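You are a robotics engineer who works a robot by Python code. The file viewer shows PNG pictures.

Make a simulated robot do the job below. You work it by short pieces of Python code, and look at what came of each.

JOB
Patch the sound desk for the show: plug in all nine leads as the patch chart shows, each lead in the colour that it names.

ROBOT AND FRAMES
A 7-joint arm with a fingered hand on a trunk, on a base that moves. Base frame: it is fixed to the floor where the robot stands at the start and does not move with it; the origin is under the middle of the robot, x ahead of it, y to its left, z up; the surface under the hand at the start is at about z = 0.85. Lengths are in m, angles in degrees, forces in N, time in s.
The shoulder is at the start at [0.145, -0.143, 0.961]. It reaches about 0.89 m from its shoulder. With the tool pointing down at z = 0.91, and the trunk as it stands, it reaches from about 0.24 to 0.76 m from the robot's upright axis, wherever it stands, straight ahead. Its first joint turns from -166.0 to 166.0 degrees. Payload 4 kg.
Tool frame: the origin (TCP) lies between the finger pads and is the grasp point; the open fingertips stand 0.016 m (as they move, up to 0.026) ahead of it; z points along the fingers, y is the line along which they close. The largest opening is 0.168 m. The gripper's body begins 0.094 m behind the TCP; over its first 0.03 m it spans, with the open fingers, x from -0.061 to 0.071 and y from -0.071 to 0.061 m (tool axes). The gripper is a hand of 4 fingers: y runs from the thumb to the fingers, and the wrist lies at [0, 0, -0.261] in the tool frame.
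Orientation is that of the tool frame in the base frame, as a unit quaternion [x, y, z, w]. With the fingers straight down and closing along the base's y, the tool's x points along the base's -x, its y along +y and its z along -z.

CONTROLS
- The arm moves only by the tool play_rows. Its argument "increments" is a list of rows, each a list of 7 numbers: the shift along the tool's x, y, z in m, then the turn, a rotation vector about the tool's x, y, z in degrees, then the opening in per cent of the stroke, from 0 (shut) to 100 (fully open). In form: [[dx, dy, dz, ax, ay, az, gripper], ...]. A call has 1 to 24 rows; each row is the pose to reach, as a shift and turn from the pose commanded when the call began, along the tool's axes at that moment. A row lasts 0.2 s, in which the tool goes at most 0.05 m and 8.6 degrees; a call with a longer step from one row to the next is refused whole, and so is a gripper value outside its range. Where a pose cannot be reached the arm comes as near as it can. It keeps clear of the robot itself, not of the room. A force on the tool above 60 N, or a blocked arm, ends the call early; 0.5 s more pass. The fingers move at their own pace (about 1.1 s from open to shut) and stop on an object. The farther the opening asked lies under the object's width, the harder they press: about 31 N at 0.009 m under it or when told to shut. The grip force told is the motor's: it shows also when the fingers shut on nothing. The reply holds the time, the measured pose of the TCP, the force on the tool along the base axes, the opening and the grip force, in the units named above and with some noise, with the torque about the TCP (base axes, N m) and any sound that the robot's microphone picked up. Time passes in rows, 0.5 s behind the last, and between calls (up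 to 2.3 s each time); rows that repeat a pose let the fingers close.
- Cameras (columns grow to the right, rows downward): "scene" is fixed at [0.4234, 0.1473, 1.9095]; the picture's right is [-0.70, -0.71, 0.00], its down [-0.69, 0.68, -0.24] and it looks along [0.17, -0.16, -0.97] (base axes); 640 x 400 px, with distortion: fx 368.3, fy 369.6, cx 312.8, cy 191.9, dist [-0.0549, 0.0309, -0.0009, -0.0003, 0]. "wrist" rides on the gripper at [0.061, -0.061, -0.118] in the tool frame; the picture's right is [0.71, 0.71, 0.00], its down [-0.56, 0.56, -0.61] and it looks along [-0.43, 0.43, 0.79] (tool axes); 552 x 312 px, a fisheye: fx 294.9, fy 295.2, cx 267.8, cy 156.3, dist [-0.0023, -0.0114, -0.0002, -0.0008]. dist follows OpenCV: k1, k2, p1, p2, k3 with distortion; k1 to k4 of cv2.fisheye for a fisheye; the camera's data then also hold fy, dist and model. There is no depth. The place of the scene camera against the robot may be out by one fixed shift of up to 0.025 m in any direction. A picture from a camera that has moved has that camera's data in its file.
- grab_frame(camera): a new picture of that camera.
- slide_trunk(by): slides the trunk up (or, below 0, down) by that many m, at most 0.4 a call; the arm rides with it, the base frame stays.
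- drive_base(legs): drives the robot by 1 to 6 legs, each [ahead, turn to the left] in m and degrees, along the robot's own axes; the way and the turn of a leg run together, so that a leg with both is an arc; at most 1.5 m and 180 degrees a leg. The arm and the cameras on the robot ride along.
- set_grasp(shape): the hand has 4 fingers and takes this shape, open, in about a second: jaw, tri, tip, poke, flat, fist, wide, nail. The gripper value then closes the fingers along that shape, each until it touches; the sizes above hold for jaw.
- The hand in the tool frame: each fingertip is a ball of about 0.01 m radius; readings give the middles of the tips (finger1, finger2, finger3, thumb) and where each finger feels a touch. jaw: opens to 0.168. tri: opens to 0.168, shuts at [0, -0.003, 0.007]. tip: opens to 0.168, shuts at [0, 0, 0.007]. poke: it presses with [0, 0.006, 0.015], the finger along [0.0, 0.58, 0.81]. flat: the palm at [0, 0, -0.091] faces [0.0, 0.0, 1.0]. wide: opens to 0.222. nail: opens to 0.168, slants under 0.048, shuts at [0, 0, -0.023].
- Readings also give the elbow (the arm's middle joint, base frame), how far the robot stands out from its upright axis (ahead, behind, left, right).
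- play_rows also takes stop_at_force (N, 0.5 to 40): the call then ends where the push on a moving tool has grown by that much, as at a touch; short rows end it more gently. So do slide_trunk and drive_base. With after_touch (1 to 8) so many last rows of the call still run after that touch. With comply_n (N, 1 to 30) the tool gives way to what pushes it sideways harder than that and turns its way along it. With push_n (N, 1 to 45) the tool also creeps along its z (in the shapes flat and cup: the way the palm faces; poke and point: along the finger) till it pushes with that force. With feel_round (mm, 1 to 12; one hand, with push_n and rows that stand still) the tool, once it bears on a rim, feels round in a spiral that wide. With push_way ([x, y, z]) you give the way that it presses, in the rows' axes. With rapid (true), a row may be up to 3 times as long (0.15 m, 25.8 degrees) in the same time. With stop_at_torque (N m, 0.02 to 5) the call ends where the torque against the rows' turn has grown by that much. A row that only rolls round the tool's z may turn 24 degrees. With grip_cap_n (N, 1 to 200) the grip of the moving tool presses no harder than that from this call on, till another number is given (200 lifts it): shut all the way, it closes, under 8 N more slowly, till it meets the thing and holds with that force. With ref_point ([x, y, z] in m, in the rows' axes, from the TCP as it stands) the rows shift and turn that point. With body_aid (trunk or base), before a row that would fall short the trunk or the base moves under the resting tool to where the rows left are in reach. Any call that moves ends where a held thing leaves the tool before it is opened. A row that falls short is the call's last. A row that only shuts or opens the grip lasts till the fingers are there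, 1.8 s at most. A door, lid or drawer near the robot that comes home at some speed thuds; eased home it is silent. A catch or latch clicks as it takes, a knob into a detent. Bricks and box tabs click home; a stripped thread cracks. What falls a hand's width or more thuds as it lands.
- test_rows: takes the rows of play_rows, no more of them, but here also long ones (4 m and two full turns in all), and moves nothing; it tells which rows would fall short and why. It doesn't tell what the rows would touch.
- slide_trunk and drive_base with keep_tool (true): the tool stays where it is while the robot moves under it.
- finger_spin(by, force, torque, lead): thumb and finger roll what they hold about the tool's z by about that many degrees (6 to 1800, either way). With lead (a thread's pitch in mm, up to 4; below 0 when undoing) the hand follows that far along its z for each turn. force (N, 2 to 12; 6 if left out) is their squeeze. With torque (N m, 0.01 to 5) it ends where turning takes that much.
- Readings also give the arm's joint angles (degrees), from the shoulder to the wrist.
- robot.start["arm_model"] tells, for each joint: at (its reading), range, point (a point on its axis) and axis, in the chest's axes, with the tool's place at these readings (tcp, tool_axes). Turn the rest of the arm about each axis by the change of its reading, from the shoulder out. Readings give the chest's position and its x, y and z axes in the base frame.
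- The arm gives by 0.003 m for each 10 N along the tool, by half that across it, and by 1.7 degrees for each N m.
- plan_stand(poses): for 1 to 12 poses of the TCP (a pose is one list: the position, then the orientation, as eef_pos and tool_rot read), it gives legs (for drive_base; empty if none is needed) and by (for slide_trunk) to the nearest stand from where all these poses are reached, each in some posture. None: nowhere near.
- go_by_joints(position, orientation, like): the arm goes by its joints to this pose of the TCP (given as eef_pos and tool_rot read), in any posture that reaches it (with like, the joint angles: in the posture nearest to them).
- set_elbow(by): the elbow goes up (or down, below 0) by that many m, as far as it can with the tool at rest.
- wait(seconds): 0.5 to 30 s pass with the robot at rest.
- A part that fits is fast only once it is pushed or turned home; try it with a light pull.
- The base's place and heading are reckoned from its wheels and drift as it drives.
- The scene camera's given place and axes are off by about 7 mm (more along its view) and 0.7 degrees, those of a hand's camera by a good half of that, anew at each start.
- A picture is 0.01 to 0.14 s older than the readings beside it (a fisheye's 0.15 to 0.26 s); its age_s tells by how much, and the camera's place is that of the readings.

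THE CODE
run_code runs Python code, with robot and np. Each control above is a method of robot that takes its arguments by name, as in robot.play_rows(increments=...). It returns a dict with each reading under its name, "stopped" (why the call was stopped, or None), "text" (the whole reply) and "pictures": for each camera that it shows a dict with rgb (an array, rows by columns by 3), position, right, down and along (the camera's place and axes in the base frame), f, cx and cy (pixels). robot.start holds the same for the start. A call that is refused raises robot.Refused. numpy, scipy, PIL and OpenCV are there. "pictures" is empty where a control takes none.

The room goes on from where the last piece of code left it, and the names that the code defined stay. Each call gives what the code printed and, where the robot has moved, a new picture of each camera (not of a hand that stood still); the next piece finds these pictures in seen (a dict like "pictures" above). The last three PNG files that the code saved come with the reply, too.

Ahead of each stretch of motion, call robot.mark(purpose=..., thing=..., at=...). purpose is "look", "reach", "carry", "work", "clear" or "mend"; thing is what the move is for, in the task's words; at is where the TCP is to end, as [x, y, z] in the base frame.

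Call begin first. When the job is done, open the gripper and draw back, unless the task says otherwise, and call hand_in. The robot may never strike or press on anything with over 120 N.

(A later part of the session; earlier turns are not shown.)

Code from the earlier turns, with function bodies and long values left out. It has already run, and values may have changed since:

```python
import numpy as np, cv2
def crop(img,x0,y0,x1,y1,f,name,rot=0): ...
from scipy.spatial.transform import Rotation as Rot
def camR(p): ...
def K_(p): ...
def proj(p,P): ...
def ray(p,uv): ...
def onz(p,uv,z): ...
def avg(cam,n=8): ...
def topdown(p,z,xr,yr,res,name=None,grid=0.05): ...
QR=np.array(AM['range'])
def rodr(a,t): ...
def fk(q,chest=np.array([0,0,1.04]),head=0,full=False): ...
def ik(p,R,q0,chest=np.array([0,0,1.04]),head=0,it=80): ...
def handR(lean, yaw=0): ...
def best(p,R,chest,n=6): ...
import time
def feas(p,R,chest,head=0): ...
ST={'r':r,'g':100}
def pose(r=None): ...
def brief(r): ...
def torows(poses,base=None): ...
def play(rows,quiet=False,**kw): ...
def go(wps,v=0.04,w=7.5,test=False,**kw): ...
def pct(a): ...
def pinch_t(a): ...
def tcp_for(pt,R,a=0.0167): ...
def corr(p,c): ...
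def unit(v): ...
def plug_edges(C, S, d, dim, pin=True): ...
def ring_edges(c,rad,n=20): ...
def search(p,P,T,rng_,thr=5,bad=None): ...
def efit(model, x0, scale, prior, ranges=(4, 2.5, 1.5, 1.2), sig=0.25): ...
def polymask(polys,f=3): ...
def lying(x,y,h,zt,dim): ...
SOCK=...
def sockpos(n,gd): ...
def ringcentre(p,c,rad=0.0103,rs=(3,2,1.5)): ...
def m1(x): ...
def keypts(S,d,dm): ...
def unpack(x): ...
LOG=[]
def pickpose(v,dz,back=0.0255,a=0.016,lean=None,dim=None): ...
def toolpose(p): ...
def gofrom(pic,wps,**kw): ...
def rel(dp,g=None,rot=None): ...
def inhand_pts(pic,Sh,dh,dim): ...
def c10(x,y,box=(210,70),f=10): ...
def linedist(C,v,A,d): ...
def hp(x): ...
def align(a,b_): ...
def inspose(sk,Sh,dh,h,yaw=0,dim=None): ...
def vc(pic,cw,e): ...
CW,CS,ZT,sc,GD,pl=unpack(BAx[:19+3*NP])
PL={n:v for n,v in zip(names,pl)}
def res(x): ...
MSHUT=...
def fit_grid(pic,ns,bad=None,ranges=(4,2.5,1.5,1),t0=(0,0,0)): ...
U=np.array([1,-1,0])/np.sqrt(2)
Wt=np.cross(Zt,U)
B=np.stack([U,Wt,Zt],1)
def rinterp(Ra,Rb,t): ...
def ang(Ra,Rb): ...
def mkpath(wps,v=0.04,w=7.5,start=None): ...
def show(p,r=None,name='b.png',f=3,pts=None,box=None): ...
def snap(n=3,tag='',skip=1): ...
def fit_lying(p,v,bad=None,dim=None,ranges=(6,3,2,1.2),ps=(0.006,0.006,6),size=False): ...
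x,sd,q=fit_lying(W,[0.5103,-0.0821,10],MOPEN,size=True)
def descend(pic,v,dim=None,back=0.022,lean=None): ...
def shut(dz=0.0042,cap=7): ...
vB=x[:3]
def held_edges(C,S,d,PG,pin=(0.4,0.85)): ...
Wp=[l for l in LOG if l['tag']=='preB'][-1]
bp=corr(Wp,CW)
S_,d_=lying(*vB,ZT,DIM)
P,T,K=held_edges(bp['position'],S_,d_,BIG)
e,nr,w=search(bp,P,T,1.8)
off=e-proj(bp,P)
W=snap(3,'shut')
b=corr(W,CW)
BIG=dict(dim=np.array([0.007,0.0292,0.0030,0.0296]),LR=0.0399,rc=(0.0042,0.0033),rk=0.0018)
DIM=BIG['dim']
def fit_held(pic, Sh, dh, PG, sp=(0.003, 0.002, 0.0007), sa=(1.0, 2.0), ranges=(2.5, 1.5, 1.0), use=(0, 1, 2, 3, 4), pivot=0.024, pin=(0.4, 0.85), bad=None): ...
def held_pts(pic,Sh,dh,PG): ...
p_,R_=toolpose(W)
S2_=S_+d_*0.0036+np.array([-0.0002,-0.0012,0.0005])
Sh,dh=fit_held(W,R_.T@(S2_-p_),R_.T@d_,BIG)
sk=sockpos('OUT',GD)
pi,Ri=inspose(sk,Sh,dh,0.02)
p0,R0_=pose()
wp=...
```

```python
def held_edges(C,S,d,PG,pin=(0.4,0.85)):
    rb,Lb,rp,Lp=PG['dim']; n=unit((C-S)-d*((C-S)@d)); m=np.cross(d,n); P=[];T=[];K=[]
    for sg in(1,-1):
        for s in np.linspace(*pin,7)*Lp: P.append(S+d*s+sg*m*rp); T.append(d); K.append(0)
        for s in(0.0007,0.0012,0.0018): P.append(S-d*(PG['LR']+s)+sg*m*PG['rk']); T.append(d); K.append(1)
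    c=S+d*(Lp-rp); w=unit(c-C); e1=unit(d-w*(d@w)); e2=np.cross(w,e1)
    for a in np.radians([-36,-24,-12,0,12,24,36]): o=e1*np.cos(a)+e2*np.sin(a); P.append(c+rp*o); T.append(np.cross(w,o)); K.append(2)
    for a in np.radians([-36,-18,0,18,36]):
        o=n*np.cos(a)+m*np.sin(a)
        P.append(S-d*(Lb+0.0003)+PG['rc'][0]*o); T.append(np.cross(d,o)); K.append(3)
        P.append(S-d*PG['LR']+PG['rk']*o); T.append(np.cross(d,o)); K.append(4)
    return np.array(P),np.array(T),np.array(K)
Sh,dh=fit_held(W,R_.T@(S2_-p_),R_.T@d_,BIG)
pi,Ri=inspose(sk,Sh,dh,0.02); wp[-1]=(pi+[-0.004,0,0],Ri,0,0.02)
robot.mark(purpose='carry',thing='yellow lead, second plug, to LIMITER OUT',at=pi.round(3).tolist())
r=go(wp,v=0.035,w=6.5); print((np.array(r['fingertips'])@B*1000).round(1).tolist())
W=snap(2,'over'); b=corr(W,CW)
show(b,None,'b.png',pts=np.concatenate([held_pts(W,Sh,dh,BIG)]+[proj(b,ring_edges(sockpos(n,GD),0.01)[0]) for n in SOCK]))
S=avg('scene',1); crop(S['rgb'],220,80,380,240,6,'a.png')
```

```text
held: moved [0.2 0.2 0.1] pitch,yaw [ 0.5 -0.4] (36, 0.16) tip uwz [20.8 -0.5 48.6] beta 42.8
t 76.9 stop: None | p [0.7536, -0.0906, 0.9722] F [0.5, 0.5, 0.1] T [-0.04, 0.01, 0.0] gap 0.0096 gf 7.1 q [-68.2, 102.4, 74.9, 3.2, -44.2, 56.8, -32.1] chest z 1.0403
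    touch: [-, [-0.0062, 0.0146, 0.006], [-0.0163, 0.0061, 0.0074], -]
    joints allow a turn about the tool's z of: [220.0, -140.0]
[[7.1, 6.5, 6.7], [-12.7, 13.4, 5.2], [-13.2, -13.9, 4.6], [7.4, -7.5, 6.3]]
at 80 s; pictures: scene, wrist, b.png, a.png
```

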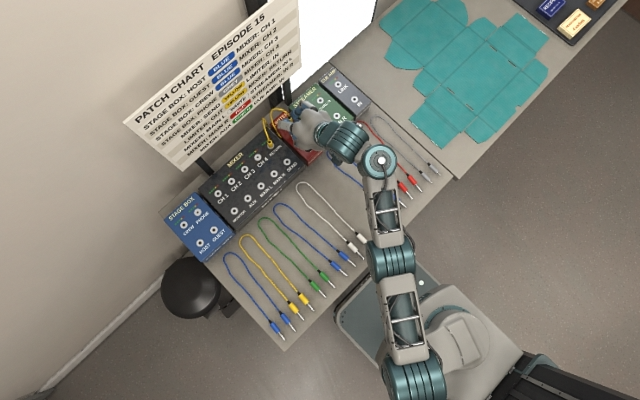

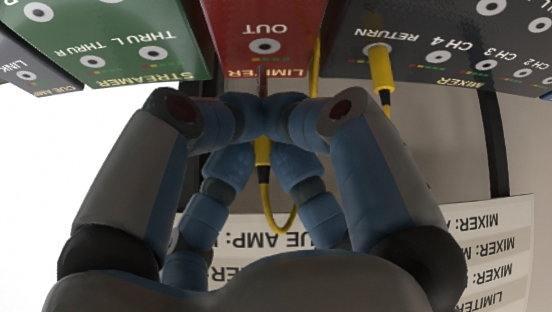

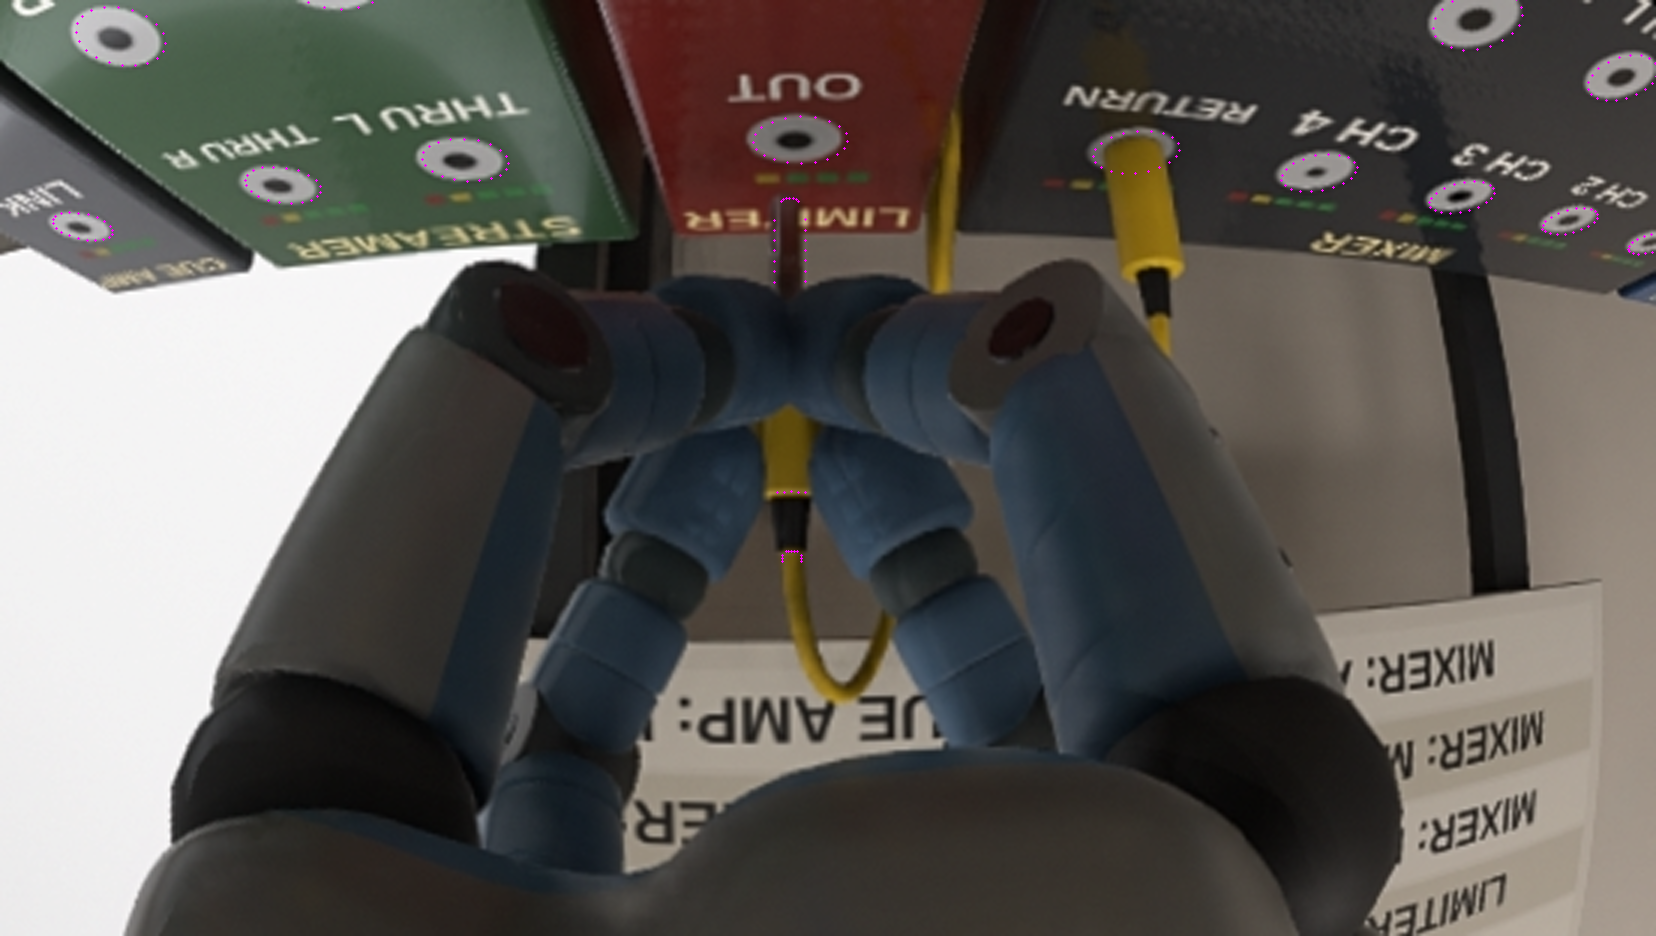

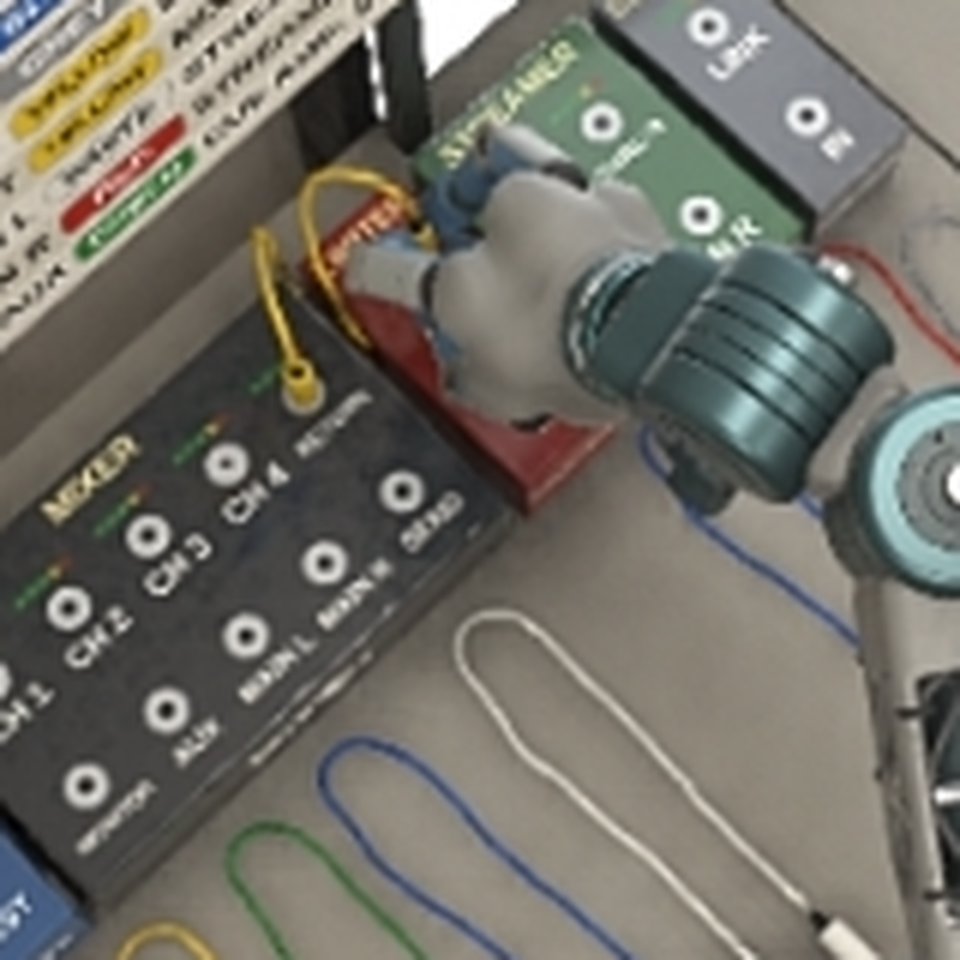

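```python
def simik(q0,poses,chest,lam=0.02,wr=0.3,sub=4,Wj=np.ones(7),kn=0,qr=None):
    q=np.array(q0,float); out=[]; pa,Ra=fk(q,chest)
    for p,R,*_ in poses:
        for s in np.arange(1,sub+1)/sub:
            pp=pa+(p-pa)*s; RR=Rot.from_rotvec(Rot.from_matrix(R@Ra.T).as_rotvec()*s).as_matrix()@Ra
            for it in range(4):
                a,Bm,pts,axs=fk(q,chest,0,True); e=np.r_[pp-a,wr*Rot.from_matrix(RR@Bm.T).as_rotvec()]
                J=np.r_[np.cross(axs,a-pts).T,wr*axs.T]*Wj
                for rep in range(2):
                    Ji=J.T@np.linalg.inv(J@J.T+lam**2*np.eye(6)); dq=np.degrees(Ji@e)*Wj
                    blk=((q<=QR[:,0]+1.01)&(dq<0))|((q>=QR[:,1]-1.01)&(dq>0))
                    if not blk.any(): break
                    J=J*(~blk)
                if kn and it==0: dq=dq+kn*(np.eye(7)-np.linalg.pinv(J)@J)@(qr-q)
                q=np.clip(q+dq,QR[:,0]+1,QR[:,1]-1)
        pa,Ra=p,R; out.append(np.r_[q,np.linalg.norm(e)*1000])
    return np.array(out)
qs=[10.8,-3.9,57.1,62.5,-38.3,111.1,-20.1]; ch=np.array([-0.001,0,1.041])
g0=ST['g']; ps=mkpath(wp,0.035,6.5,start=fk(qs,ch))
print(simik(qs,ps,ch).round(0)[::2])
p0,R0_=pose()
print(robot.test_rows(increments=[rel([0.004,0,-0.01*i]) for i in range(1,5)])['text'].split('\n')[0])
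print(simik(r['joint angles'],[(p0+[0.004,0,-0.01*i],R0_) for i in range(1,5)],ch).round(0))
```

```text
[[ 10.  -3.  56.  63. -37. 112. -21.   0.]
 [ 10.  -2.  51.  64. -36. 112. -23.   0.]
 [ 15.  -6.  42.  69. -45. 104. -14.   0.]
 [ 22. -13.  37.  67. -55.  97.  -4.   0.]
 [ 39. -32.  41.  55. -70.  91.  15.   0.]
 [ 55. -52.  52.  31. -81.  90.  31.   0.]
 [ 64. -62.  65.   6. -83.  90.  35.   0.]
 [ 54. -49.  64.   3. -83.  86.  33.  50.]
 [ 34. -22.  63.   3. -83.  80.  26.  91.]]
every row is in reach
[[-68. 101.  76.   3. -43.  56. -33.   0.]
 [-69. 102.  77.   3. -41.  55. -35.   0.]
 [-70. 103.  78.   3. -40.  54. -36.   0.]
 [-71. 104.  79.   3. -39.  54. -37.   0.]]
at 82 s; pictures: scene, wrist
```

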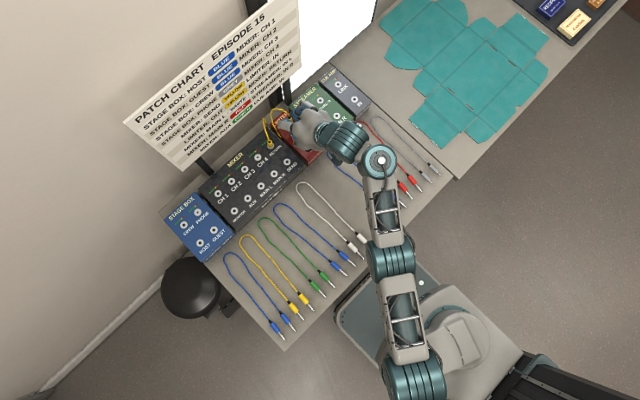

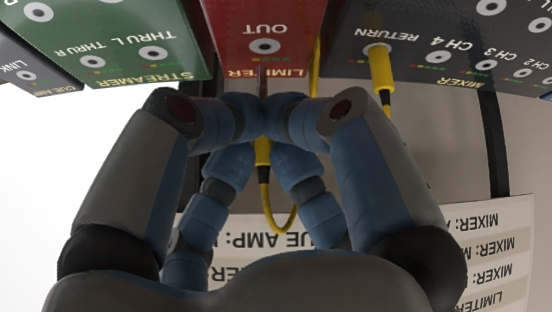

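```python
def fit_grid(pic,ns,bad=None,ranges=(4,2.5,1.5,1),t0=(0,0,0),w=None):
    b=corr(pic,CW); c0=sockpos(ns[0],GD)
    def sp(n,x): return c0+x[:3]+Rot.from_rotvec(x[3:]).apply(sockpos(n,GD)-c0)
    x,sd,q=efit(lambda x:[(b,*ring_edges(sp(n,x),0.01,32 if i==0 else 20)[:2],bad) for i,n in enumerate(ns)],np.r_[t0,0,0,0],[1e-3]*3+[0.01]*3,lambda x:x/[0.003,0.003,0.001,0.005,0.005,0.008],ranges=ranges)
    return c0+x[:3],x,sd,q
def look(pic,Sh,dh,PG,ns,**kw):
    Sh,dh=fit_held(pic,Sh,dh,PG,**{**dict(sp=(0.0006,0.001,0.0004),sa=(1.0,1.5),ranges=(1.8,1.2,1.0)),**kw})
    sk,x,sd,q=fit_grid(pic,ns,MSHUT); p,R=toolpose(pic); err=p+R@(Sh+dh*PG['dim'][3])-sk
    print('   grid',(x[:3]*1000).round(1),'sd',(sd[:3]*1000).round(2),np.degrees(x[3:]).round(2),q,'| tip-socket mm',(err*1000).round(1),'axis',(R@dh).round(3))
    b=corr(pic,CW); drop=proj(b,(sk+err)*[1,1,0]+[0,0,sk[2]])
    pts=np.concatenate([held_pts(pic,Sh,dh,PG),proj(b,ring_edges(sk,0.01,32)[0]),[drop]])
    show(pic,None,'b.png',f=6,box=(205,20,325,205),pts=pts)
    return Sh,dh,sk,err
NS=['OUT','THRUL','CH4','THRUR','CH3']
Sh,dh,sk,err=look(W,Sh,dh,BIG,NS)
pi,Ri=inspose(sk,Sh,dh,0.005)
robot.mark(purpose='work',thing='yellow lead, second plug, into LIMITER OUT',at=(pi-[0,0,0.025]).round(3).tolist())
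r=gofrom(W,[(pi,Ri,0)],v=0.008)
W=snap(1,'near'); Sh,dh,sk,err=look(W,Sh,dh,BIG,NS)
```

```text
held: moved [ 0.1  0.3 -0.1] pitch,yaw [0.1 0.2] (26, 0.3) tip uwz [21.  -0.  48.6] beta 42.9
   grid [-0.4 -1.4 -0.3] sd [0.07 0.05 0.04] [-0.04 -0.    0.01] (112, 0.06) | tip-socket mm [-5.5 -0.5 17.4] axis [-0.008  0.006 -1.   ]
t 83.7 stop: None | p [0.7584, -0.0889, 0.9609] F [-0.8, 0.5, -0.3] T [0.01, 0.04, -0.03] gap 0.0096 gf 7.1 q [-69.5, 102.7, 77.7, 1.9, -40.7, 55.4, -35.2] chest z 1.0474
    touch: [-, [-0.0058, 0.0137, 0.0056], [-0.016, 0.0055, 0.0066], -]
    joints allow a turn about the tool's z of: [230.0, -130.0]
   held: moved [ 0.  -0.  -0.2] pitch,yaw [ 2.1 -0.1] (27, 0.25) tip uwz [22.6 -0.1 47.1] beta 45.0
   grid [-0.8 -1.7 -0.6] sd [0.07 0.05 0.04] [0.   0.   0.05] (112, 0.07) | tip-socket mm [-1.8  0.2  6. ] axis [-0.039 -0.002 -0.999]
at 85 s; pictures: scene, wrist, b.png
```

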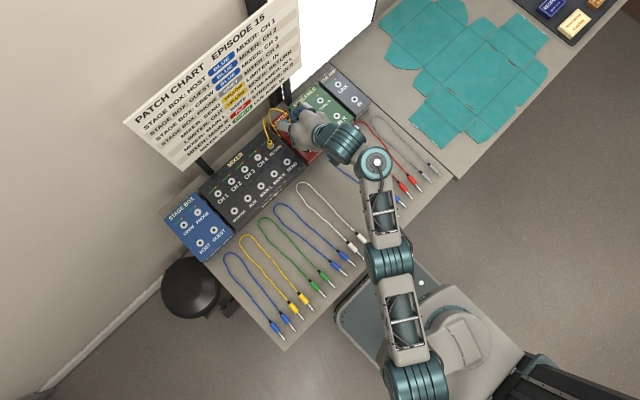

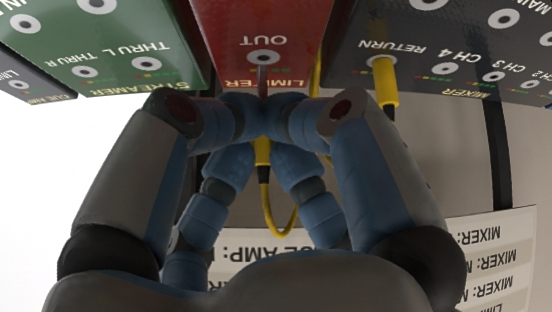

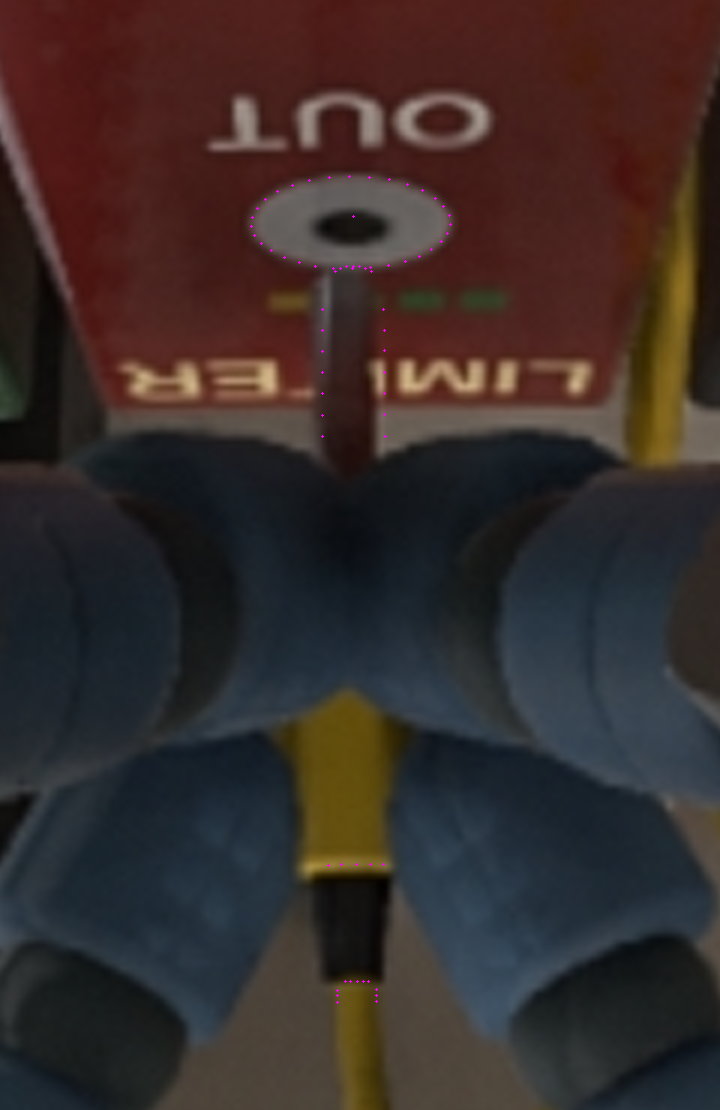

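```python
tipt=B@np.array([0.0209,-0.0008,0.0486]); dh=B@unit([np.sin(np.radians(42.9)),-0.008,np.cos(np.radians(42.9))]); Sh=tipt-dh*DIM[3]
p_,R_=toolpose(W); err=p_+R_@tipt-sk; print(err,R_@dh)
r=play([rel([-err[0],-err[1],-z]) for z in(0.003,0.006,0.009,0.013,0.017,0.021)],stop_at_force=5)
W=snap(1,'in',skip=0); p_,R_=toolpose(W); sk2,x,sd,q=fit_grid(W,NS[1:],MSHUT); sk2=sockpos('OUT',GD)+x[:3]; print(x,'tip-socket',p_+R_@tipt-sk2)
show(W,None,'b.png',f=5,box=(205,40,325,205),pts=held_pts(W,Sh,dh,BIG))
```

```text
[ 0.0005 -0.0004  0.006 ] [-0.002  -0.0076 -1.    ]
t 88.5 stop: None | p [0.758, -0.0894, 0.9399] F [0.6, 1.4, 3.6] T [0.01, -0.07, 0.0] gap 0.0096 gf 6.9 q [-73.5, 105.9, 78.9, 5.3, -35.9, 51.6, -40.2] chest z 1.0523
    touch: [-, [-0.0061, 0.0136, 0.006], [-0.016, 0.0059, 0.007], -]
    joints allow a turn about the tool's z of: [230.0, -130.0]
[ 0.0001 -0.0015 -0.0004  0.0011  0.      0.0007] tip-socket [-0.0005 -0.0006 -0.0137]
at 89 s; pictures: scene, wrist, b.png
```

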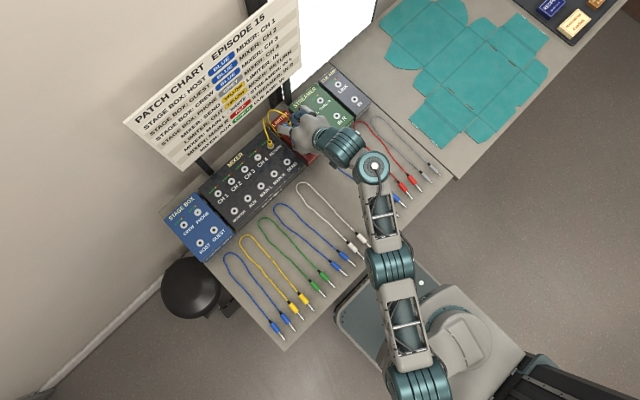

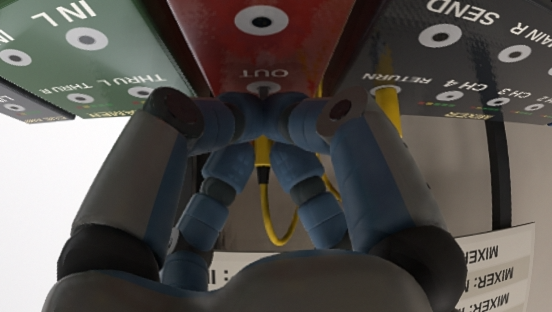

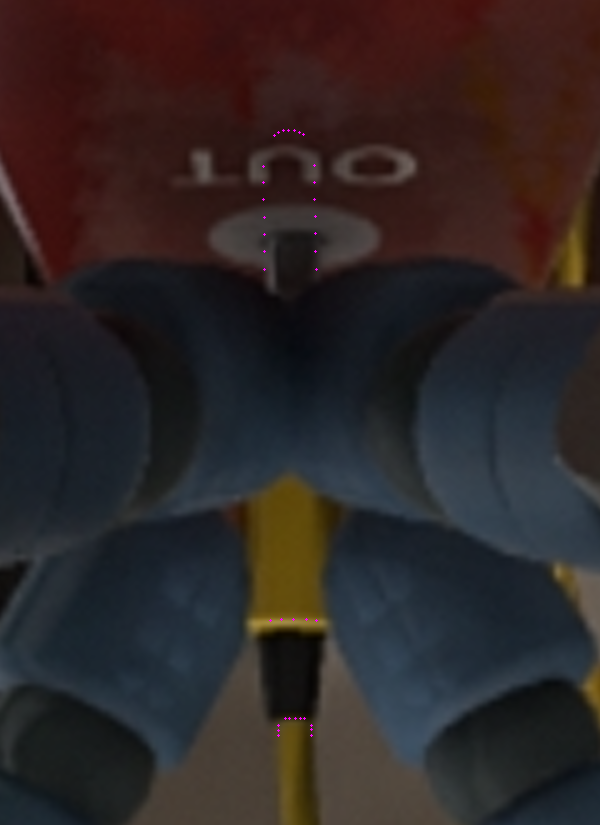

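```python
def to_collar(Sh,dh,PG,a=0.0115,up=0.0085,go_=14.5,gc=6.5,off=(0,0,0)):
    _,R=pose(); fz=max(0,ST['r']['wrist_force'][2])
    D=R@(Sh-dh*(PG['dim'][1]+up)-pinch_t(a))+[0,0,0.00035*fz]+off; print('   to collar',(D*1000).round(1))
    r=play([rel([0,0,0],go_),rel(D*[0.3,0.5,0.7],go_),rel(D,go_),rel(D,gc)],grip_cap_n=30); print('   tips uwz',(np.array(r['fingertips'])@B*1000).round(1).tolist()); return r
def press(n=23,rows=11):
    _,R=pose(); r=play([rel([0,0,0])]*rows,push_n=n,push_way=(R.T@[0,0,-1.]).tolist(),comply_n=2); print('   tips uwz',(np.array(r['fingertips'])@B*1000).round(1).tolist()); return r
def depth(pic,n,ns,PG,name='b.png'):
    _,x,sd,q=fit_grid(pic,ns,MSHUT); sk=sockpos(n,GD)+x[:3]; b=corr(pic,CW); p,R=toolpose(pic)
    print('   balls rel socket mm',((p+np.array(ST['r']['fingertips'])@R.T-sk)*1000).round(1).tolist(),q)
    P=held_edges(b['position'],sk,np.array([0,0,-1.]),PG); k=np.isin(P[2],(1,3,4))
    show(pic,None,name,f=5,box=(205,60,325,205),pts=proj(b,P[0][k]))
r=to_collar(Sh,dh,BIG)
r=press()
W=snap(1,'home',skip=0); depth(W,'OUT',['LIMIN','SEND','INL','MAINR'],BIG)
```

```text
to collar [ 4.5 -0.2 16.1]
t 93.7 stop: None | p [0.7619, -0.0883, 0.9564] F [0.4, -0.2, 1.1] T [-0.01, 0.04, 0.0] gap 0.0142 gf 11.7 q [-71.7, 103.8, 75.2, 9.2, -35.5, 51.6, -40.4] chest z 1.0526
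    touch: [-, [-0.0036, 0.0076, 0.0062], [-0.0094, 0.004, 0.0059], -]
    joints allow a turn about the tool's z of: [230.0, -130.0]
   tips uwz [[6.8, 7.6, 2.9], [-9.1, 9.2, 4.5], [-9.5, -10.1, 5.7], [6.7, -7.7, 4.0]]
t 96.1 stop: None | p [0.7626, -0.0884, 0.9367] F [0.3, 0.7, 21.4] T [0.04, -0.23, 0.03] gap 0.0129 gf 5.1 q [-74.8, 106.7, 78.9, 7.6, -33.5, 48.1, -42.7] chest z 1.0511
    mean force: [0.73, 0.07, 12.66]
    touch: [-, [-0.0008, 0.0089, 0.0093], [-0.0099, 0.0023, 0.0075], -]
    joints allow a turn about the tool's z of: [230.0, -130.0]
    heard: snap
   tips uwz [[7.2, 8.1, 3.1], [-10.3, 11.0, 5.9], [-10.4, -10.5, 5.6], [8.4, -7.4, 4.9]]
   balls rel socket mm [[-16.4, 8.9, 25.8], [-2.1, 11.8, 36.2], [-2.2, -9.7, 36.6], [-16.0, -6.6, 23.8]] (92, 0.16)
at 96 s; pictures: scene, wrist, b.png
```

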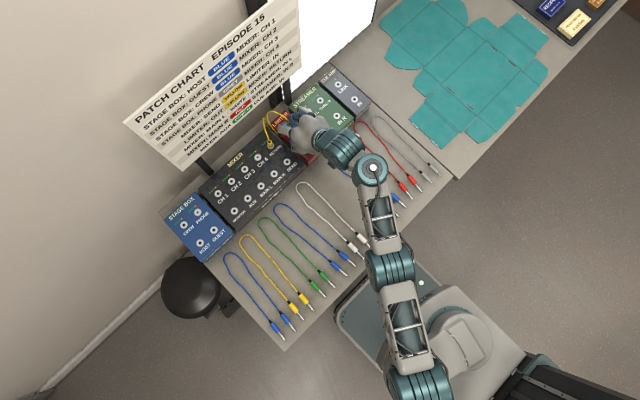

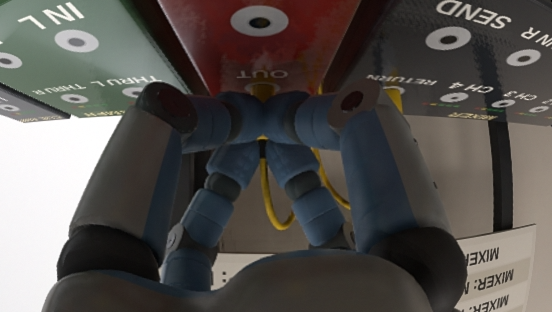

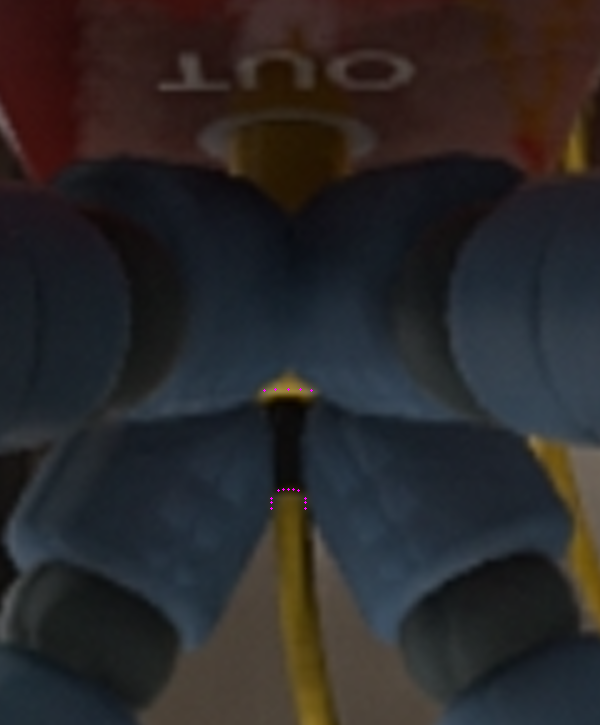

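```python
def pull(z=0.016):
    r=play([rel([0,0,z*f],0) for f in(0.35,0.7,1,1)],grip_cap_n=10); return r
r=pull()
def ikbest(p,R,chest,q1s=range(-90,91,6),qref=None):
    out=[]
    for q1 in q1s:
        q=np.array([q1,-q1,40,90,0,70,-45.]) if qref is None else np.r_[q1,qref[1]+qref[0]-q1,qref[2:]]
        for k in range(40):
            a,Bm,pts,axs=fk(q,chest,0,True); e=np.r_[p-a,0.3*Rot.from_matrix(R@Bm.T).as_rotvec()]
            if np.linalg.norm(e)<2e-4: break
            J=np.r_[np.cross(axs,a-pts).T,0.3*axs.T][:,1:]; dq=np.degrees(J.T@np.linalg.solve(J@J.T+1e-5*np.eye(6),e))
            q[1:]=np.clip(q[1:]+dq*min(1,15/np.abs(dq).max()),QR[1:,0]+2,QR[1:,1]-2)
        if np.linalg.norm(e)<1e-3: out.append(q.copy())
    return np.array(out)
chH=np.array([0,0,1.096])
vA=PL['B5']; pA,RA=pickpose(vA,0.04,0.022,0.015); print(vA,pA)
print(ikbest(pA,RA,chH).round(0))
pi,Ri=inspose(sockpos('CH3',GD),Sh,dh,0.018); print(ikbest(pi,Ri,chH).round(0)[::2])
```

```text
t 97.2 stop: stopped in row 4: the held thing left the tool; the commanded pose is now the measured one | p [0.7625, -0.0894, 0.9378] F [0.4, -1.3, 2.8] T [-0.01, -0.04, -0.02] gap 0.0121 gf 10.0 q [-74.6, 106.5, 76.7, 10.6, -33.2, 47.9, -43.0] chest z 1.0515
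    touch: [-, [-0.0027, 0.0078, 0.0082], [-0.0092, 0.0038, 0.0075], -]
    joints allow a turn about the tool's z of: [230.0, -130.0]
    stopped in row 4: the held thing left the tool; the commanded pose is now the measured one
[ 0.4042 -0.1364  2.6784] [ 0.4213 -0.1356  0.9149]
[[   6.   -1.   48.   91.   73.   84. -123.]
 [  12.   -8.   46.   94.   65.   85. -114.]
 [  18.  -16.   45.   95.   59.   86. -107.]
 [  24.  -24.   45.   95.   56.   88. -102.]
 [  30.  -33.   46.   93.   56.   90. -101.]
 [  54.  -50.   50.   80.  -35.   99.  -16.]
 [  60.  -61.   50.   78.   -7.  100.  -39.]
 [  66.  -69.   54.   71.    2.  103.  -46.]
 [  72.  -76.   58.   63.    4.  107.  -48.]
 [  78.  -82.   63.   54.    4.  112.  -47.]]
[[-90. 100.  58.  48.  -8.  31. -48.]
 [-78.  88.  47.  68.  -8.  23. -49.]
 [-66.  76.  39.  82.  -7.  17. -50.]
 [-54.  62.  32.  93.  -6.  12. -49.]
 [-42.  46.  27. 102.  -3.   8. -47.]
 [-30.  30.  23. 108.  -0.   6. -45.]
 [-18.  12.  21. 112.   4.   5. -41.]
 [ -6.  -6.  20. 112.   8.   5. -36.]
 [  6. -25.  22. 110.  12.   7. -32.]
 [ 18. -42.  25. 105.  16.   9. -29.]
 [ 30. -57.  30.  97.  18.  13. -28.]
 [ 42. -72.  36.  87.  20.  17. -28.]
 [ 54. -85.  44.  73.  22.  22. -30.]
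 [ 66. -97.  54.  56.  23.  30. -33.]]
at 97 s; pictures: scene, wrist
```

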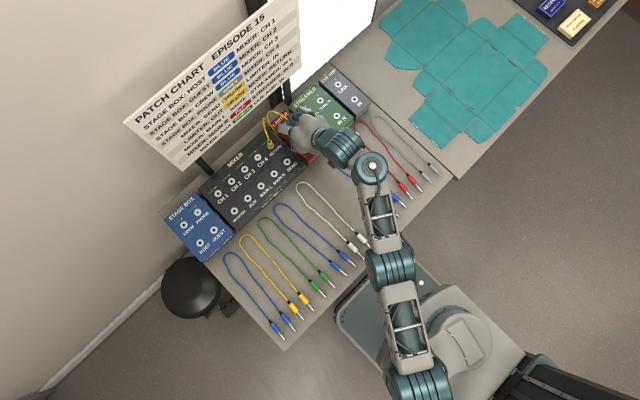

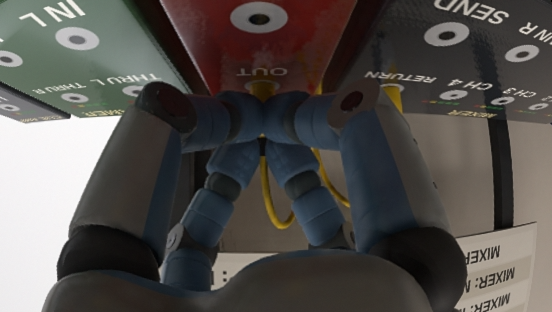

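```python
r=play([rel([0,0,z],0) for z in(0.002,0.004,0.004)])
W=snap(1,'pull',skip=0); depth(W,'OUT',['LIMIN','SEND','INL','MAINR'],BIG,'a.png')
robot.mark(purpose='clear',thing='yellow lead, second plug',at=[0.69,-0.09,1.03])
p0,R0_=pose()
ps=mkpath([(p0+[-0.004,0,0.004],R0_,21.8,0.004),(p0+[-0.075,0,0.04],R0_,21.8,0.035)]); ps=[(p0,R0_,21.8)]+[(a,b_,21.8) for a,b_,c in ps]
r=play(torows(ps))
r=robot.slide_trunk(by=0.045); ST['r']=r; brief(r); print(r['trunk travel left (down, up)'])
ch=np.array(r['chest position']); q0=np.array(r['joint angles']); q1=np.array([62,-64,51,76,-2,101,-43.])
for s in np.linspace(0,1,11):
    p,R=fk(q0+(q1-q0)*s,ch); print(p.round(3),R[:,2].round(2))
```

```text
t 98.0 stop: None | p [0.7646, -0.0887, 0.9395] F [-0.1, 0.9, -2.5] T [0.0, 0.07, 0.0] gap 0.0123 gf 9.9 q [-74.2, 106.0, 76.4, 10.9, -33.3, 48.3, -42.9] chest z 1.0515
    touch: [-, [-0.0043, 0.0077, 0.0072], [-0.0093, 0.004, 0.0058], -]
    joints allow a turn about the tool's z of: [230.0, -130.0]
   balls rel socket mm [[-15.7, 7.7, 27.7], [-1.0, 10.4, 37.0], [-1.5, -8.3, 37.4], [-15.3, -5.8, 26.8]] (85, 0.1)
t 100.3 stop: None | p [0.6862, -0.0897, 0.9821] F [-0.3, 1.2, -0.1] T [0.01, 0.0, 0.02] gap 0.0358 gf 0.1 q [-96.7, 129.9, 66.5, 21.4, -34.2, 47.4, -43.5] chest z 1.051
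    joints allow a turn about the tool's z of: [230.0, -140.0]
t 101.5 stop: None | p [0.6868, -0.0872, 1.0256] F [-0.8, 0.8, 0.6] T [0.01, 0.02, -0.02] gap 0.0358 gf 0.0 q [-96.4, 129.7, 66.6, 21.2, -34.4, 47.7, -43.3] chest z 1.0951
[-0.58, 0.01]
[ 0.686 -0.09   1.025] [ 0.7  -0.   -0.72]
[ 0.717 -0.059  0.989] [ 0.58  0.03 -0.81]
[ 0.738 -0.039  0.956] [ 0.45  0.05 -0.89]
[ 0.748 -0.032  0.928] [ 0.3   0.08 -0.95]
[ 0.743 -0.034  0.906] [ 0.14  0.09 -0.99]
[ 0.723 -0.046  0.89 ] [-0.02  0.09 -1.  ]
[ 0.688 -0.064  0.882] [-0.18  0.09 -0.98]
[ 0.638 -0.085  0.88 ] [-0.34  0.07 -0.94]
[ 0.574 -0.106  0.885] [-0.49  0.04 -0.87]
[ 0.501 -0.124  0.897] [-0.63  0.01 -0.78]
[ 0.42  -0.136  0.914] [-0.74 -0.03 -0.67]
at 102 s; pictures: scene, wrist, a.png
```

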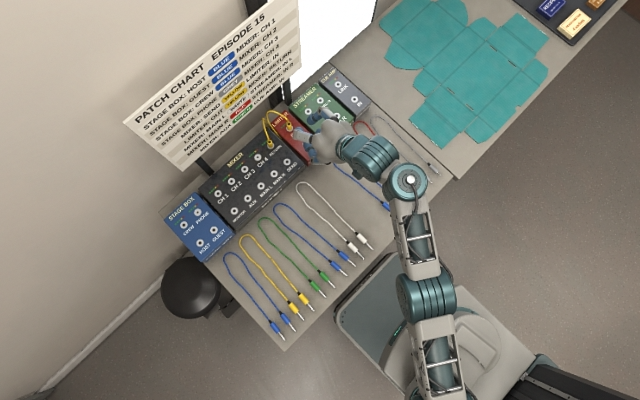

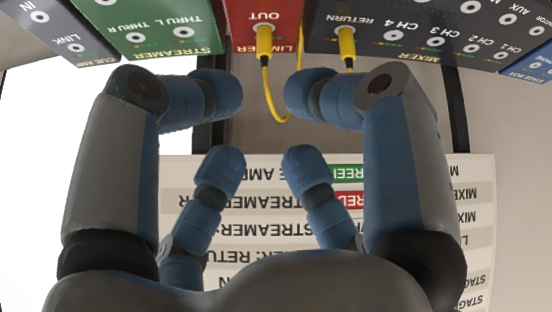

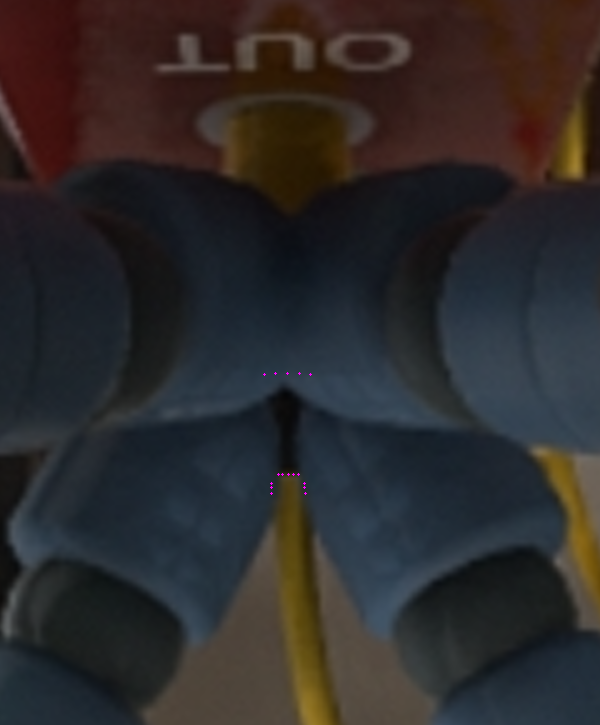

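```python
def sim(wps,v=0.04,w=7.5,every=2,q0=None,start=None):
    r=ST['r']; ch=np.array(r['chest position']); q0=r['joint angles'] if q0 is None else q0
    ps=mkpath(wps,v,w,start=start); out=simik(q0,ps,ch); idx=sorted(set(list(range(0,len(ps),every))+[len(ps)-1]))
    if every<50:
        for i in idx: print(i,ps[i][0].round(3),out[i].round(0))
    return out
p0,R0_=pose()
o=sim([(pA,RA,21.8)])
for tgt_,lean in(([0.50,-0.13,1.03],0),([0.46,-0.135,1.02],15),([0.52,-0.125,1.04],-10)):
    qs=ikbest(np.array(tgt_),handR(lean,2.7),ch,q1s=[54]); q1=qs[0]; pts=np.array([fk(q0+(q1-q0)*s,ch)[0] for s in np.linspace(0,1,11)])
    print(tgt_,lean,q1.round(),'min z',pts[:,2].min().round(3),'max x',pts[:,0].max().round(3)); print(pts.T.round(2))
```

```text
0 [ 0.676 -0.089  1.021] [-95. 128.  65.  22. -35.  52. -43.   0.]
2 [ 0.635 -0.097  1.004] [-86. 121.  61.  26. -36.  66. -44.   0.]
4 [ 0.594 -0.104  0.987] [-78. 114.  60.  28. -36.  80. -45.   0.]
6 [ 0.553 -0.112  0.97 ] [-72. 107.  63.  24. -34.  95. -47.   0.]
8 [ 0.512 -0.119  0.953] [-66. 101.  69.  19. -37. 108. -45.   0.]
10 [ 0.471 -0.126  0.936] [-55.  91.  66.  33. -54. 114. -28.   0.]
12 [ 0.43  -0.134  0.919] [-20.  54.  57.  69. -83. 114.  10.  11.]
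13 [ 0.421 -0.136  0.915] [-11.  43.  57.  74. -83. 114.  13.  14.]
[0.5, -0.13, 1.03] 0 [ 54. -55.   6. 104.   0.  70. -47.] min z 1.025 max x 0.779
[[ 0.69  0.72  0.75  0.77  0.78  0.77  0.75  0.71  0.65  0.58  0.5 ]
 [-0.09 -0.06 -0.04 -0.03 -0.03 -0.04 -0.05 -0.07 -0.09 -0.11 -0.13]
 [ 1.03  1.03  1.03  1.04  1.04  1.04  1.04  1.04  1.04  1.03  1.03]]
[0.46, -0.135, 1.02] 15 [ 54. -55.  12.  99.   3.  83. -50.] min z 1.011 max x 0.762
[[ 0.69  0.72  0.75  0.76  0.76  0.75  0.72  0.68  0.62  0.54  0.46]
 [-0.09 -0.06 -0.04 -0.03 -0.03 -0.04 -0.06 -0.08 -0.1  -0.12 -0.13]
 [ 1.03  1.02  1.02  1.01  1.01  1.01  1.01  1.01  1.01  1.02  1.02]]
[0.52, -0.125, 1.04] -10 [ 54. -55.  -0. 109.  -1.  61. -46.] min z 1.025 max x 0.789
[[ 0.69  0.73  0.76  0.78  0.79  0.78  0.76  0.72  0.67  0.6   0.52]
 [-0.09 -0.06 -0.04 -0.03 -0.03 -0.03 -0.05 -0.06 -0.09 -0.11 -0.13]
 [ 1.03  1.03  1.04  1.05  1.05  1.06  1.06  1.06  1.05  1.05  1.04]]
at 102 s; pictures: none, as the robot has not moved
```

```python
c0=np.array([0,0,1.04])
def seg(qa,qb,vias=(),c=c0):
    pa,Ra=fk(qa,c); pb,Rb=fk(qb,c); return mkpath([(np.array(p),R,0) for p,R in vias]+[(pb,Rb,0)],start=(pa,Ra))
Uo=-np.array([1,1,0])/np.sqrt(2)
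def handRo(l,y): return handR(l,y)@rodr([0,0,1],np.radians(90))
print(np.round(handRo(0,0)@Uo,2))
qa=[29.2,-42.4,21.6,108.7,10.6,2.9,52.9]; pa,Ra=fk(qa,c0)
cases=[([15.6,-8.5,26.9,101.2,-22.2,100.4,63.5],[20.0,-15.1,32.3,102.8,-21.0,92.9,64.8],()),
([21.3,-17.6,35.4,101.7,-19.4,91.1,64.3],[10.8,-2.8,30.0,98.5,-20.8,100.1,62.5],()),
([10.8,-2.8,30.0,98.5,-20.8,100.1,62.5],[29.8,-43.3,14.4,103.4,9.5,21.0,51.3],[([0.56,-0.035,0.975],handRo(8,-1.5))]),
(qa,[14.4,1.1,30.6,96.0,-38.7,103.4,-15.2],[(pa+[-0.06,-0.005,0.035],Ra)]),
([14.4,1.1,30.6,96.0,-38.7,103.4,-15.2],[9.2,-2.2,53.5,63.8,-35.7,113.1,-23.5],()),
([-74.2,106.0,76.4,10.9,-33.3,48.3,-42.9],[-96.7,129.9,66.5,21.4,-34.2,47.4,-43.5],())]
PSs=[seg(a,b_,v) for a,b_,v in cases]
for lam in(0.02,0.005):
  print('lam',lam)
  for (a,b_,v),ps in zip(cases,PSs): print(simik(a,ps,c0,lam=lam,sub=2)[-1].round(0),b_)
```

```text
[-1. -0.  0.]
lam 0.02
[ 20. -15.  32. 103. -22.  93.  65.   0.] [20.0, -15.1, 32.3, 102.8, -21.0, 92.9, 64.8]
[ 11.  -3.  30.  98. -22. 100.  63.   0.] [10.8, -2.8, 30.0, 98.5, -20.8, 100.1, 62.5]
[ 30. -43.  14. 104.   9.  21.  51.   0.] [29.8, -43.3, 14.4, 103.4, 9.5, 21.0, 51.3]
[ 14.   2.  31.  96. -40. 104. -14.   0.] [14.4, 1.1, 30.6, 96.0, -38.7, 103.4, -15.2]
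[  9.  -2.  54.  64. -36. 113. -23.   0.] [9.2, -2.2, 53.5, 63.8, -35.7, 113.1, -23.5]
[-95. 129.  73.   9. -40.  52. -38.   0.] [-96.7, 129.9, 66.5, 21.4, -34.2, 47.4, -43.5]
lam 0.005
[ 20. -15.  32. 103. -22.  93.  65.   0.] [20.0, -15.1, 32.3, 102.8, -21.0, 92.9, 64.8]
[ 11.  -2.  30.  98. -22. 100.  63.   0.] [10.8, -2.8, 30.0, 98.5, -20.8, 100.1, 62.5]
[ 31. -45.  15. 103.  10.  21.  51.   0.] [29.8, -43.3, 14.4, 103.4, 9.5, 21.0, 51.3]
[ 13.   3.  31.  96. -41. 104. -14.   0.] [14.4, 1.1, 30.6, 96.0, -38.7, 103.4, -15.2]
[  9.  -2.  54.  64. -36. 113. -23.   0.] [9.2, -2.2, 53.5, 63.8, -35.7, 113.1, -23.5]
[-95. 129.  73.   9. -40.  52. -38.   0.] [-96.7, 129.9, 66.5, 21.4, -34.2, 47.4, -43.5]
at 102 s; pictures: none, as the robot has not moved
```

```python
def tilt(R,phi,yaw=0): return rodr([np.cos(np.radians(yaw)),np.sin(np.radians(yaw)),0],np.radians(phi))@R
def pcost(o,q0):
    q=o[:,:7]; dq=np.diff(np.r_[[q0],q],axis=0); f=q[-1]
    m=np.minimum(q-QR[:,0],QR[:,1]-q)
    return np.linalg.norm(dq,axis=1).sum()+2*np.maximum(np.abs(dq).max(1)-12,0).sum()+100*np.maximum(o[:,7]-0.7,0).sum()+3*np.maximum(6-m,0).sum()+2.0*max(abs(f[4])-15,0)+2*max(60-f[3],0)+3*len(o)
def plan(build,grid,v=0.04,w=7.5,top=3,q0=None,start=None,extra=None):
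    r=ST['r']; ch=np.array(r['chest position']); q0=np.array(r['joint angles'] if q0 is None else q0); res=[]
    for g in grid:
        wps=build(*g); ps=mkpath(wps,v,w,start=start); o=simik(q0,ps,ch,sub=2)
        res.append((pcost(o,q0)+(extra(o[-1,:7]) if extra else 0),g,wps,o))
    res.sort(key=lambda a:a[0])
    for c,g,wps,o in res[:top]: print('   cost',round(c),g,'rows',len(o),'end',o[-1].round(0),'max|q5|',np.abs(o[:,4]).max().round(),'min q4',o[:,3].min().round(),'max q6',o[:,5].max().round(),'err',o[:,7].max().round(1))
    return res[0][2],res[0][3]
import itertools
t=time.time()
wps,o=plan(lambda x,z,l,ph:[(np.array([x,-0.12,z]),tilt(handR(l,2.7),ph),21.8),(pA,RA,21.8)],list(itertools.product((0.46,0.55),(0.96,1.01),(-20,0,20,35),(-30,-15,0,15,30))),top=5)
print(time.time()-t)
qs=ikbest(p0,R0_,ch,q1s=[0,20,35]); print(qs.round())
for q in qs: plan(lambda x,z,l,ph:[(np.array([x,-0.12,z]),tilt(handR(l,2.7),ph),21.8),(pA,RA,21.8)],list(itertools.product((0.5,),(0.97,),(0,20,35),(-20,-10,0,10,20))),q0=q,top=2)
```

```text
cost 545 (0.55, 0.96, 0, -15) rows 14 end [   2.    5.   51.   87.   83.   83. -134.    0.] max|q5| 83.0 min q4 12.0 max q6 83.0 err 0.4
   cost 591 (0.55, 0.96, 0, -30) rows 16 end [   2.    5.   51.   87.   83.   83. -134.    0.] max|q5| 83.0 min q4 14.0 max q6 83.0 err 0.4
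   cost 604 (0.55, 1.01, 0, -30) rows 16 end [   2.    4.   51.   87.   83.   83. -134.    0.] max|q5| 83.0 min q4 13.0 max q6 83.0 err 0.3
   cost 617 (0.55, 1.01, -20, -15) rows 15 end [   2.    5.   51.   87.   83.   83. -134.    1.] max|q5| 83.0 min q4 21.0 max q6 83.0 err 0.6
   cost 618 (0.46, 0.96, 20, -15) rows 14 end [   2.    5.   51.   87.   83.   83. -134.    1.] max|q5| 83.0 min q4 21.0 max q6 83.0 err 0.5
10.415438413619995
[[  0.  21.   2. 125. -14.  10. -58.]
 [ 20. -13.   1. 126.  -5.   9. -49.]
 [ 35. -37.   5. 122.   2.   9. -44.]]
   cost 274 (0.5, 0.97, 35, 10) rows 15 end [ 61. -62.  50.  77.  -5. 101. -41.   0.] max|q5| 14.0 min q4 77.0 max q6 101.0 err 0.1
   cost 284 (0.5, 0.97, 20, 0) rows 14 end [  21.  -21.   45.   95.   58.   87. -105.    0.] max|q5| 58.0 min q4 95.0 max q6 87.0 err 0.4
   cost 246 (0.5, 0.97, 20, 20) rows 15 end [ 58. -58.  50.  79. -12. 100. -35.   0.] max|q5| 47.0 min q4 79.0 max q6 100.0 err 0.0
   cost 262 (0.5, 0.97, 35, 10) rows 15 end [ 56. -54.  49.  80. -23.  99. -26.   0.] max|q5| 23.0 min q4 80.0 max q6 99.0 err 0.0
   cost 235 (0.5, 0.97, 0, 20) rows 15 end [ 63. -66.  52.  74.   0. 102. -45.   0.] max|q5| 35.0 min q4 74.0 max q6 102.0 err 0.7
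   cost 248 (0.5, 0.97, 20, 10) rows 14 end [ 63. -65.  52.  75.  -1. 102. -44.   0.] max|q5| 23.0 min q4 75.0 max q6 102.0 err 1.0
at 102 s; pictures: none, as the robot has not moved
```

```python
robot.mark(purpose='reach',thing='first plug of the blue lead for CH 3',at=(pA-[0,0,0.04]).round(3).tolist())
r=robot.set_elbow(by=0.16); ST['r']=r; brief(r)
wps,o=plan(lambda x,z,l,ph:[(np.array([x,-0.12,z]),tilt(handR(l,2.7),ph),21.8),(pA,RA,21.8)],list(itertools.product((0.52,),(0.975,),(0,15,25,35),(0,5,10,15,20,25))),top=3)
go(wps,test=True)
```

```text
t 103.6 stop: None | p [0.6873, -0.0886, 1.0245] F [-0.3, 0.4, 0.5] T [-0.01, 0.01, -0.02] gap 0.0358 gf 0.0 q [-53.2, 90.5, 26.2, 92.7, -26.7, 21.0, -63.3] chest z 1.0966
   cost 380 (0.52, 0.975, 15, 0) rows 14 end [   5.    1.   49.   91.   74.   83. -125.    0.] max|q5| 74.0 min q4 78.0 max q6 83.0 err 0.1
   cost 391 (0.52, 0.975, 0, 0) rows 14 end [   2.    4.   50.   89.   79.   83. -130.    0.] max|q5| 79.0 min q4 85.0 max q6 83.0 err 0.3
   cost 395 (0.52, 0.975, 15, 5) rows 14 end [   7.   -2.   48.   92.   70.   84. -120.    0.] max|q5| 70.0 min q4 75.0 max q6 84.0 err 0.1
14 every row is in reach
fingertips at the last pose, as now bent (base frame): [[0.402, -0.117, 0.926], [0.428, -0.116, 0.897], [0.43, -0.156, 0.897], [0.403, -0.157, 0.926]]
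at 104 s; pictures: scene, wrist
```

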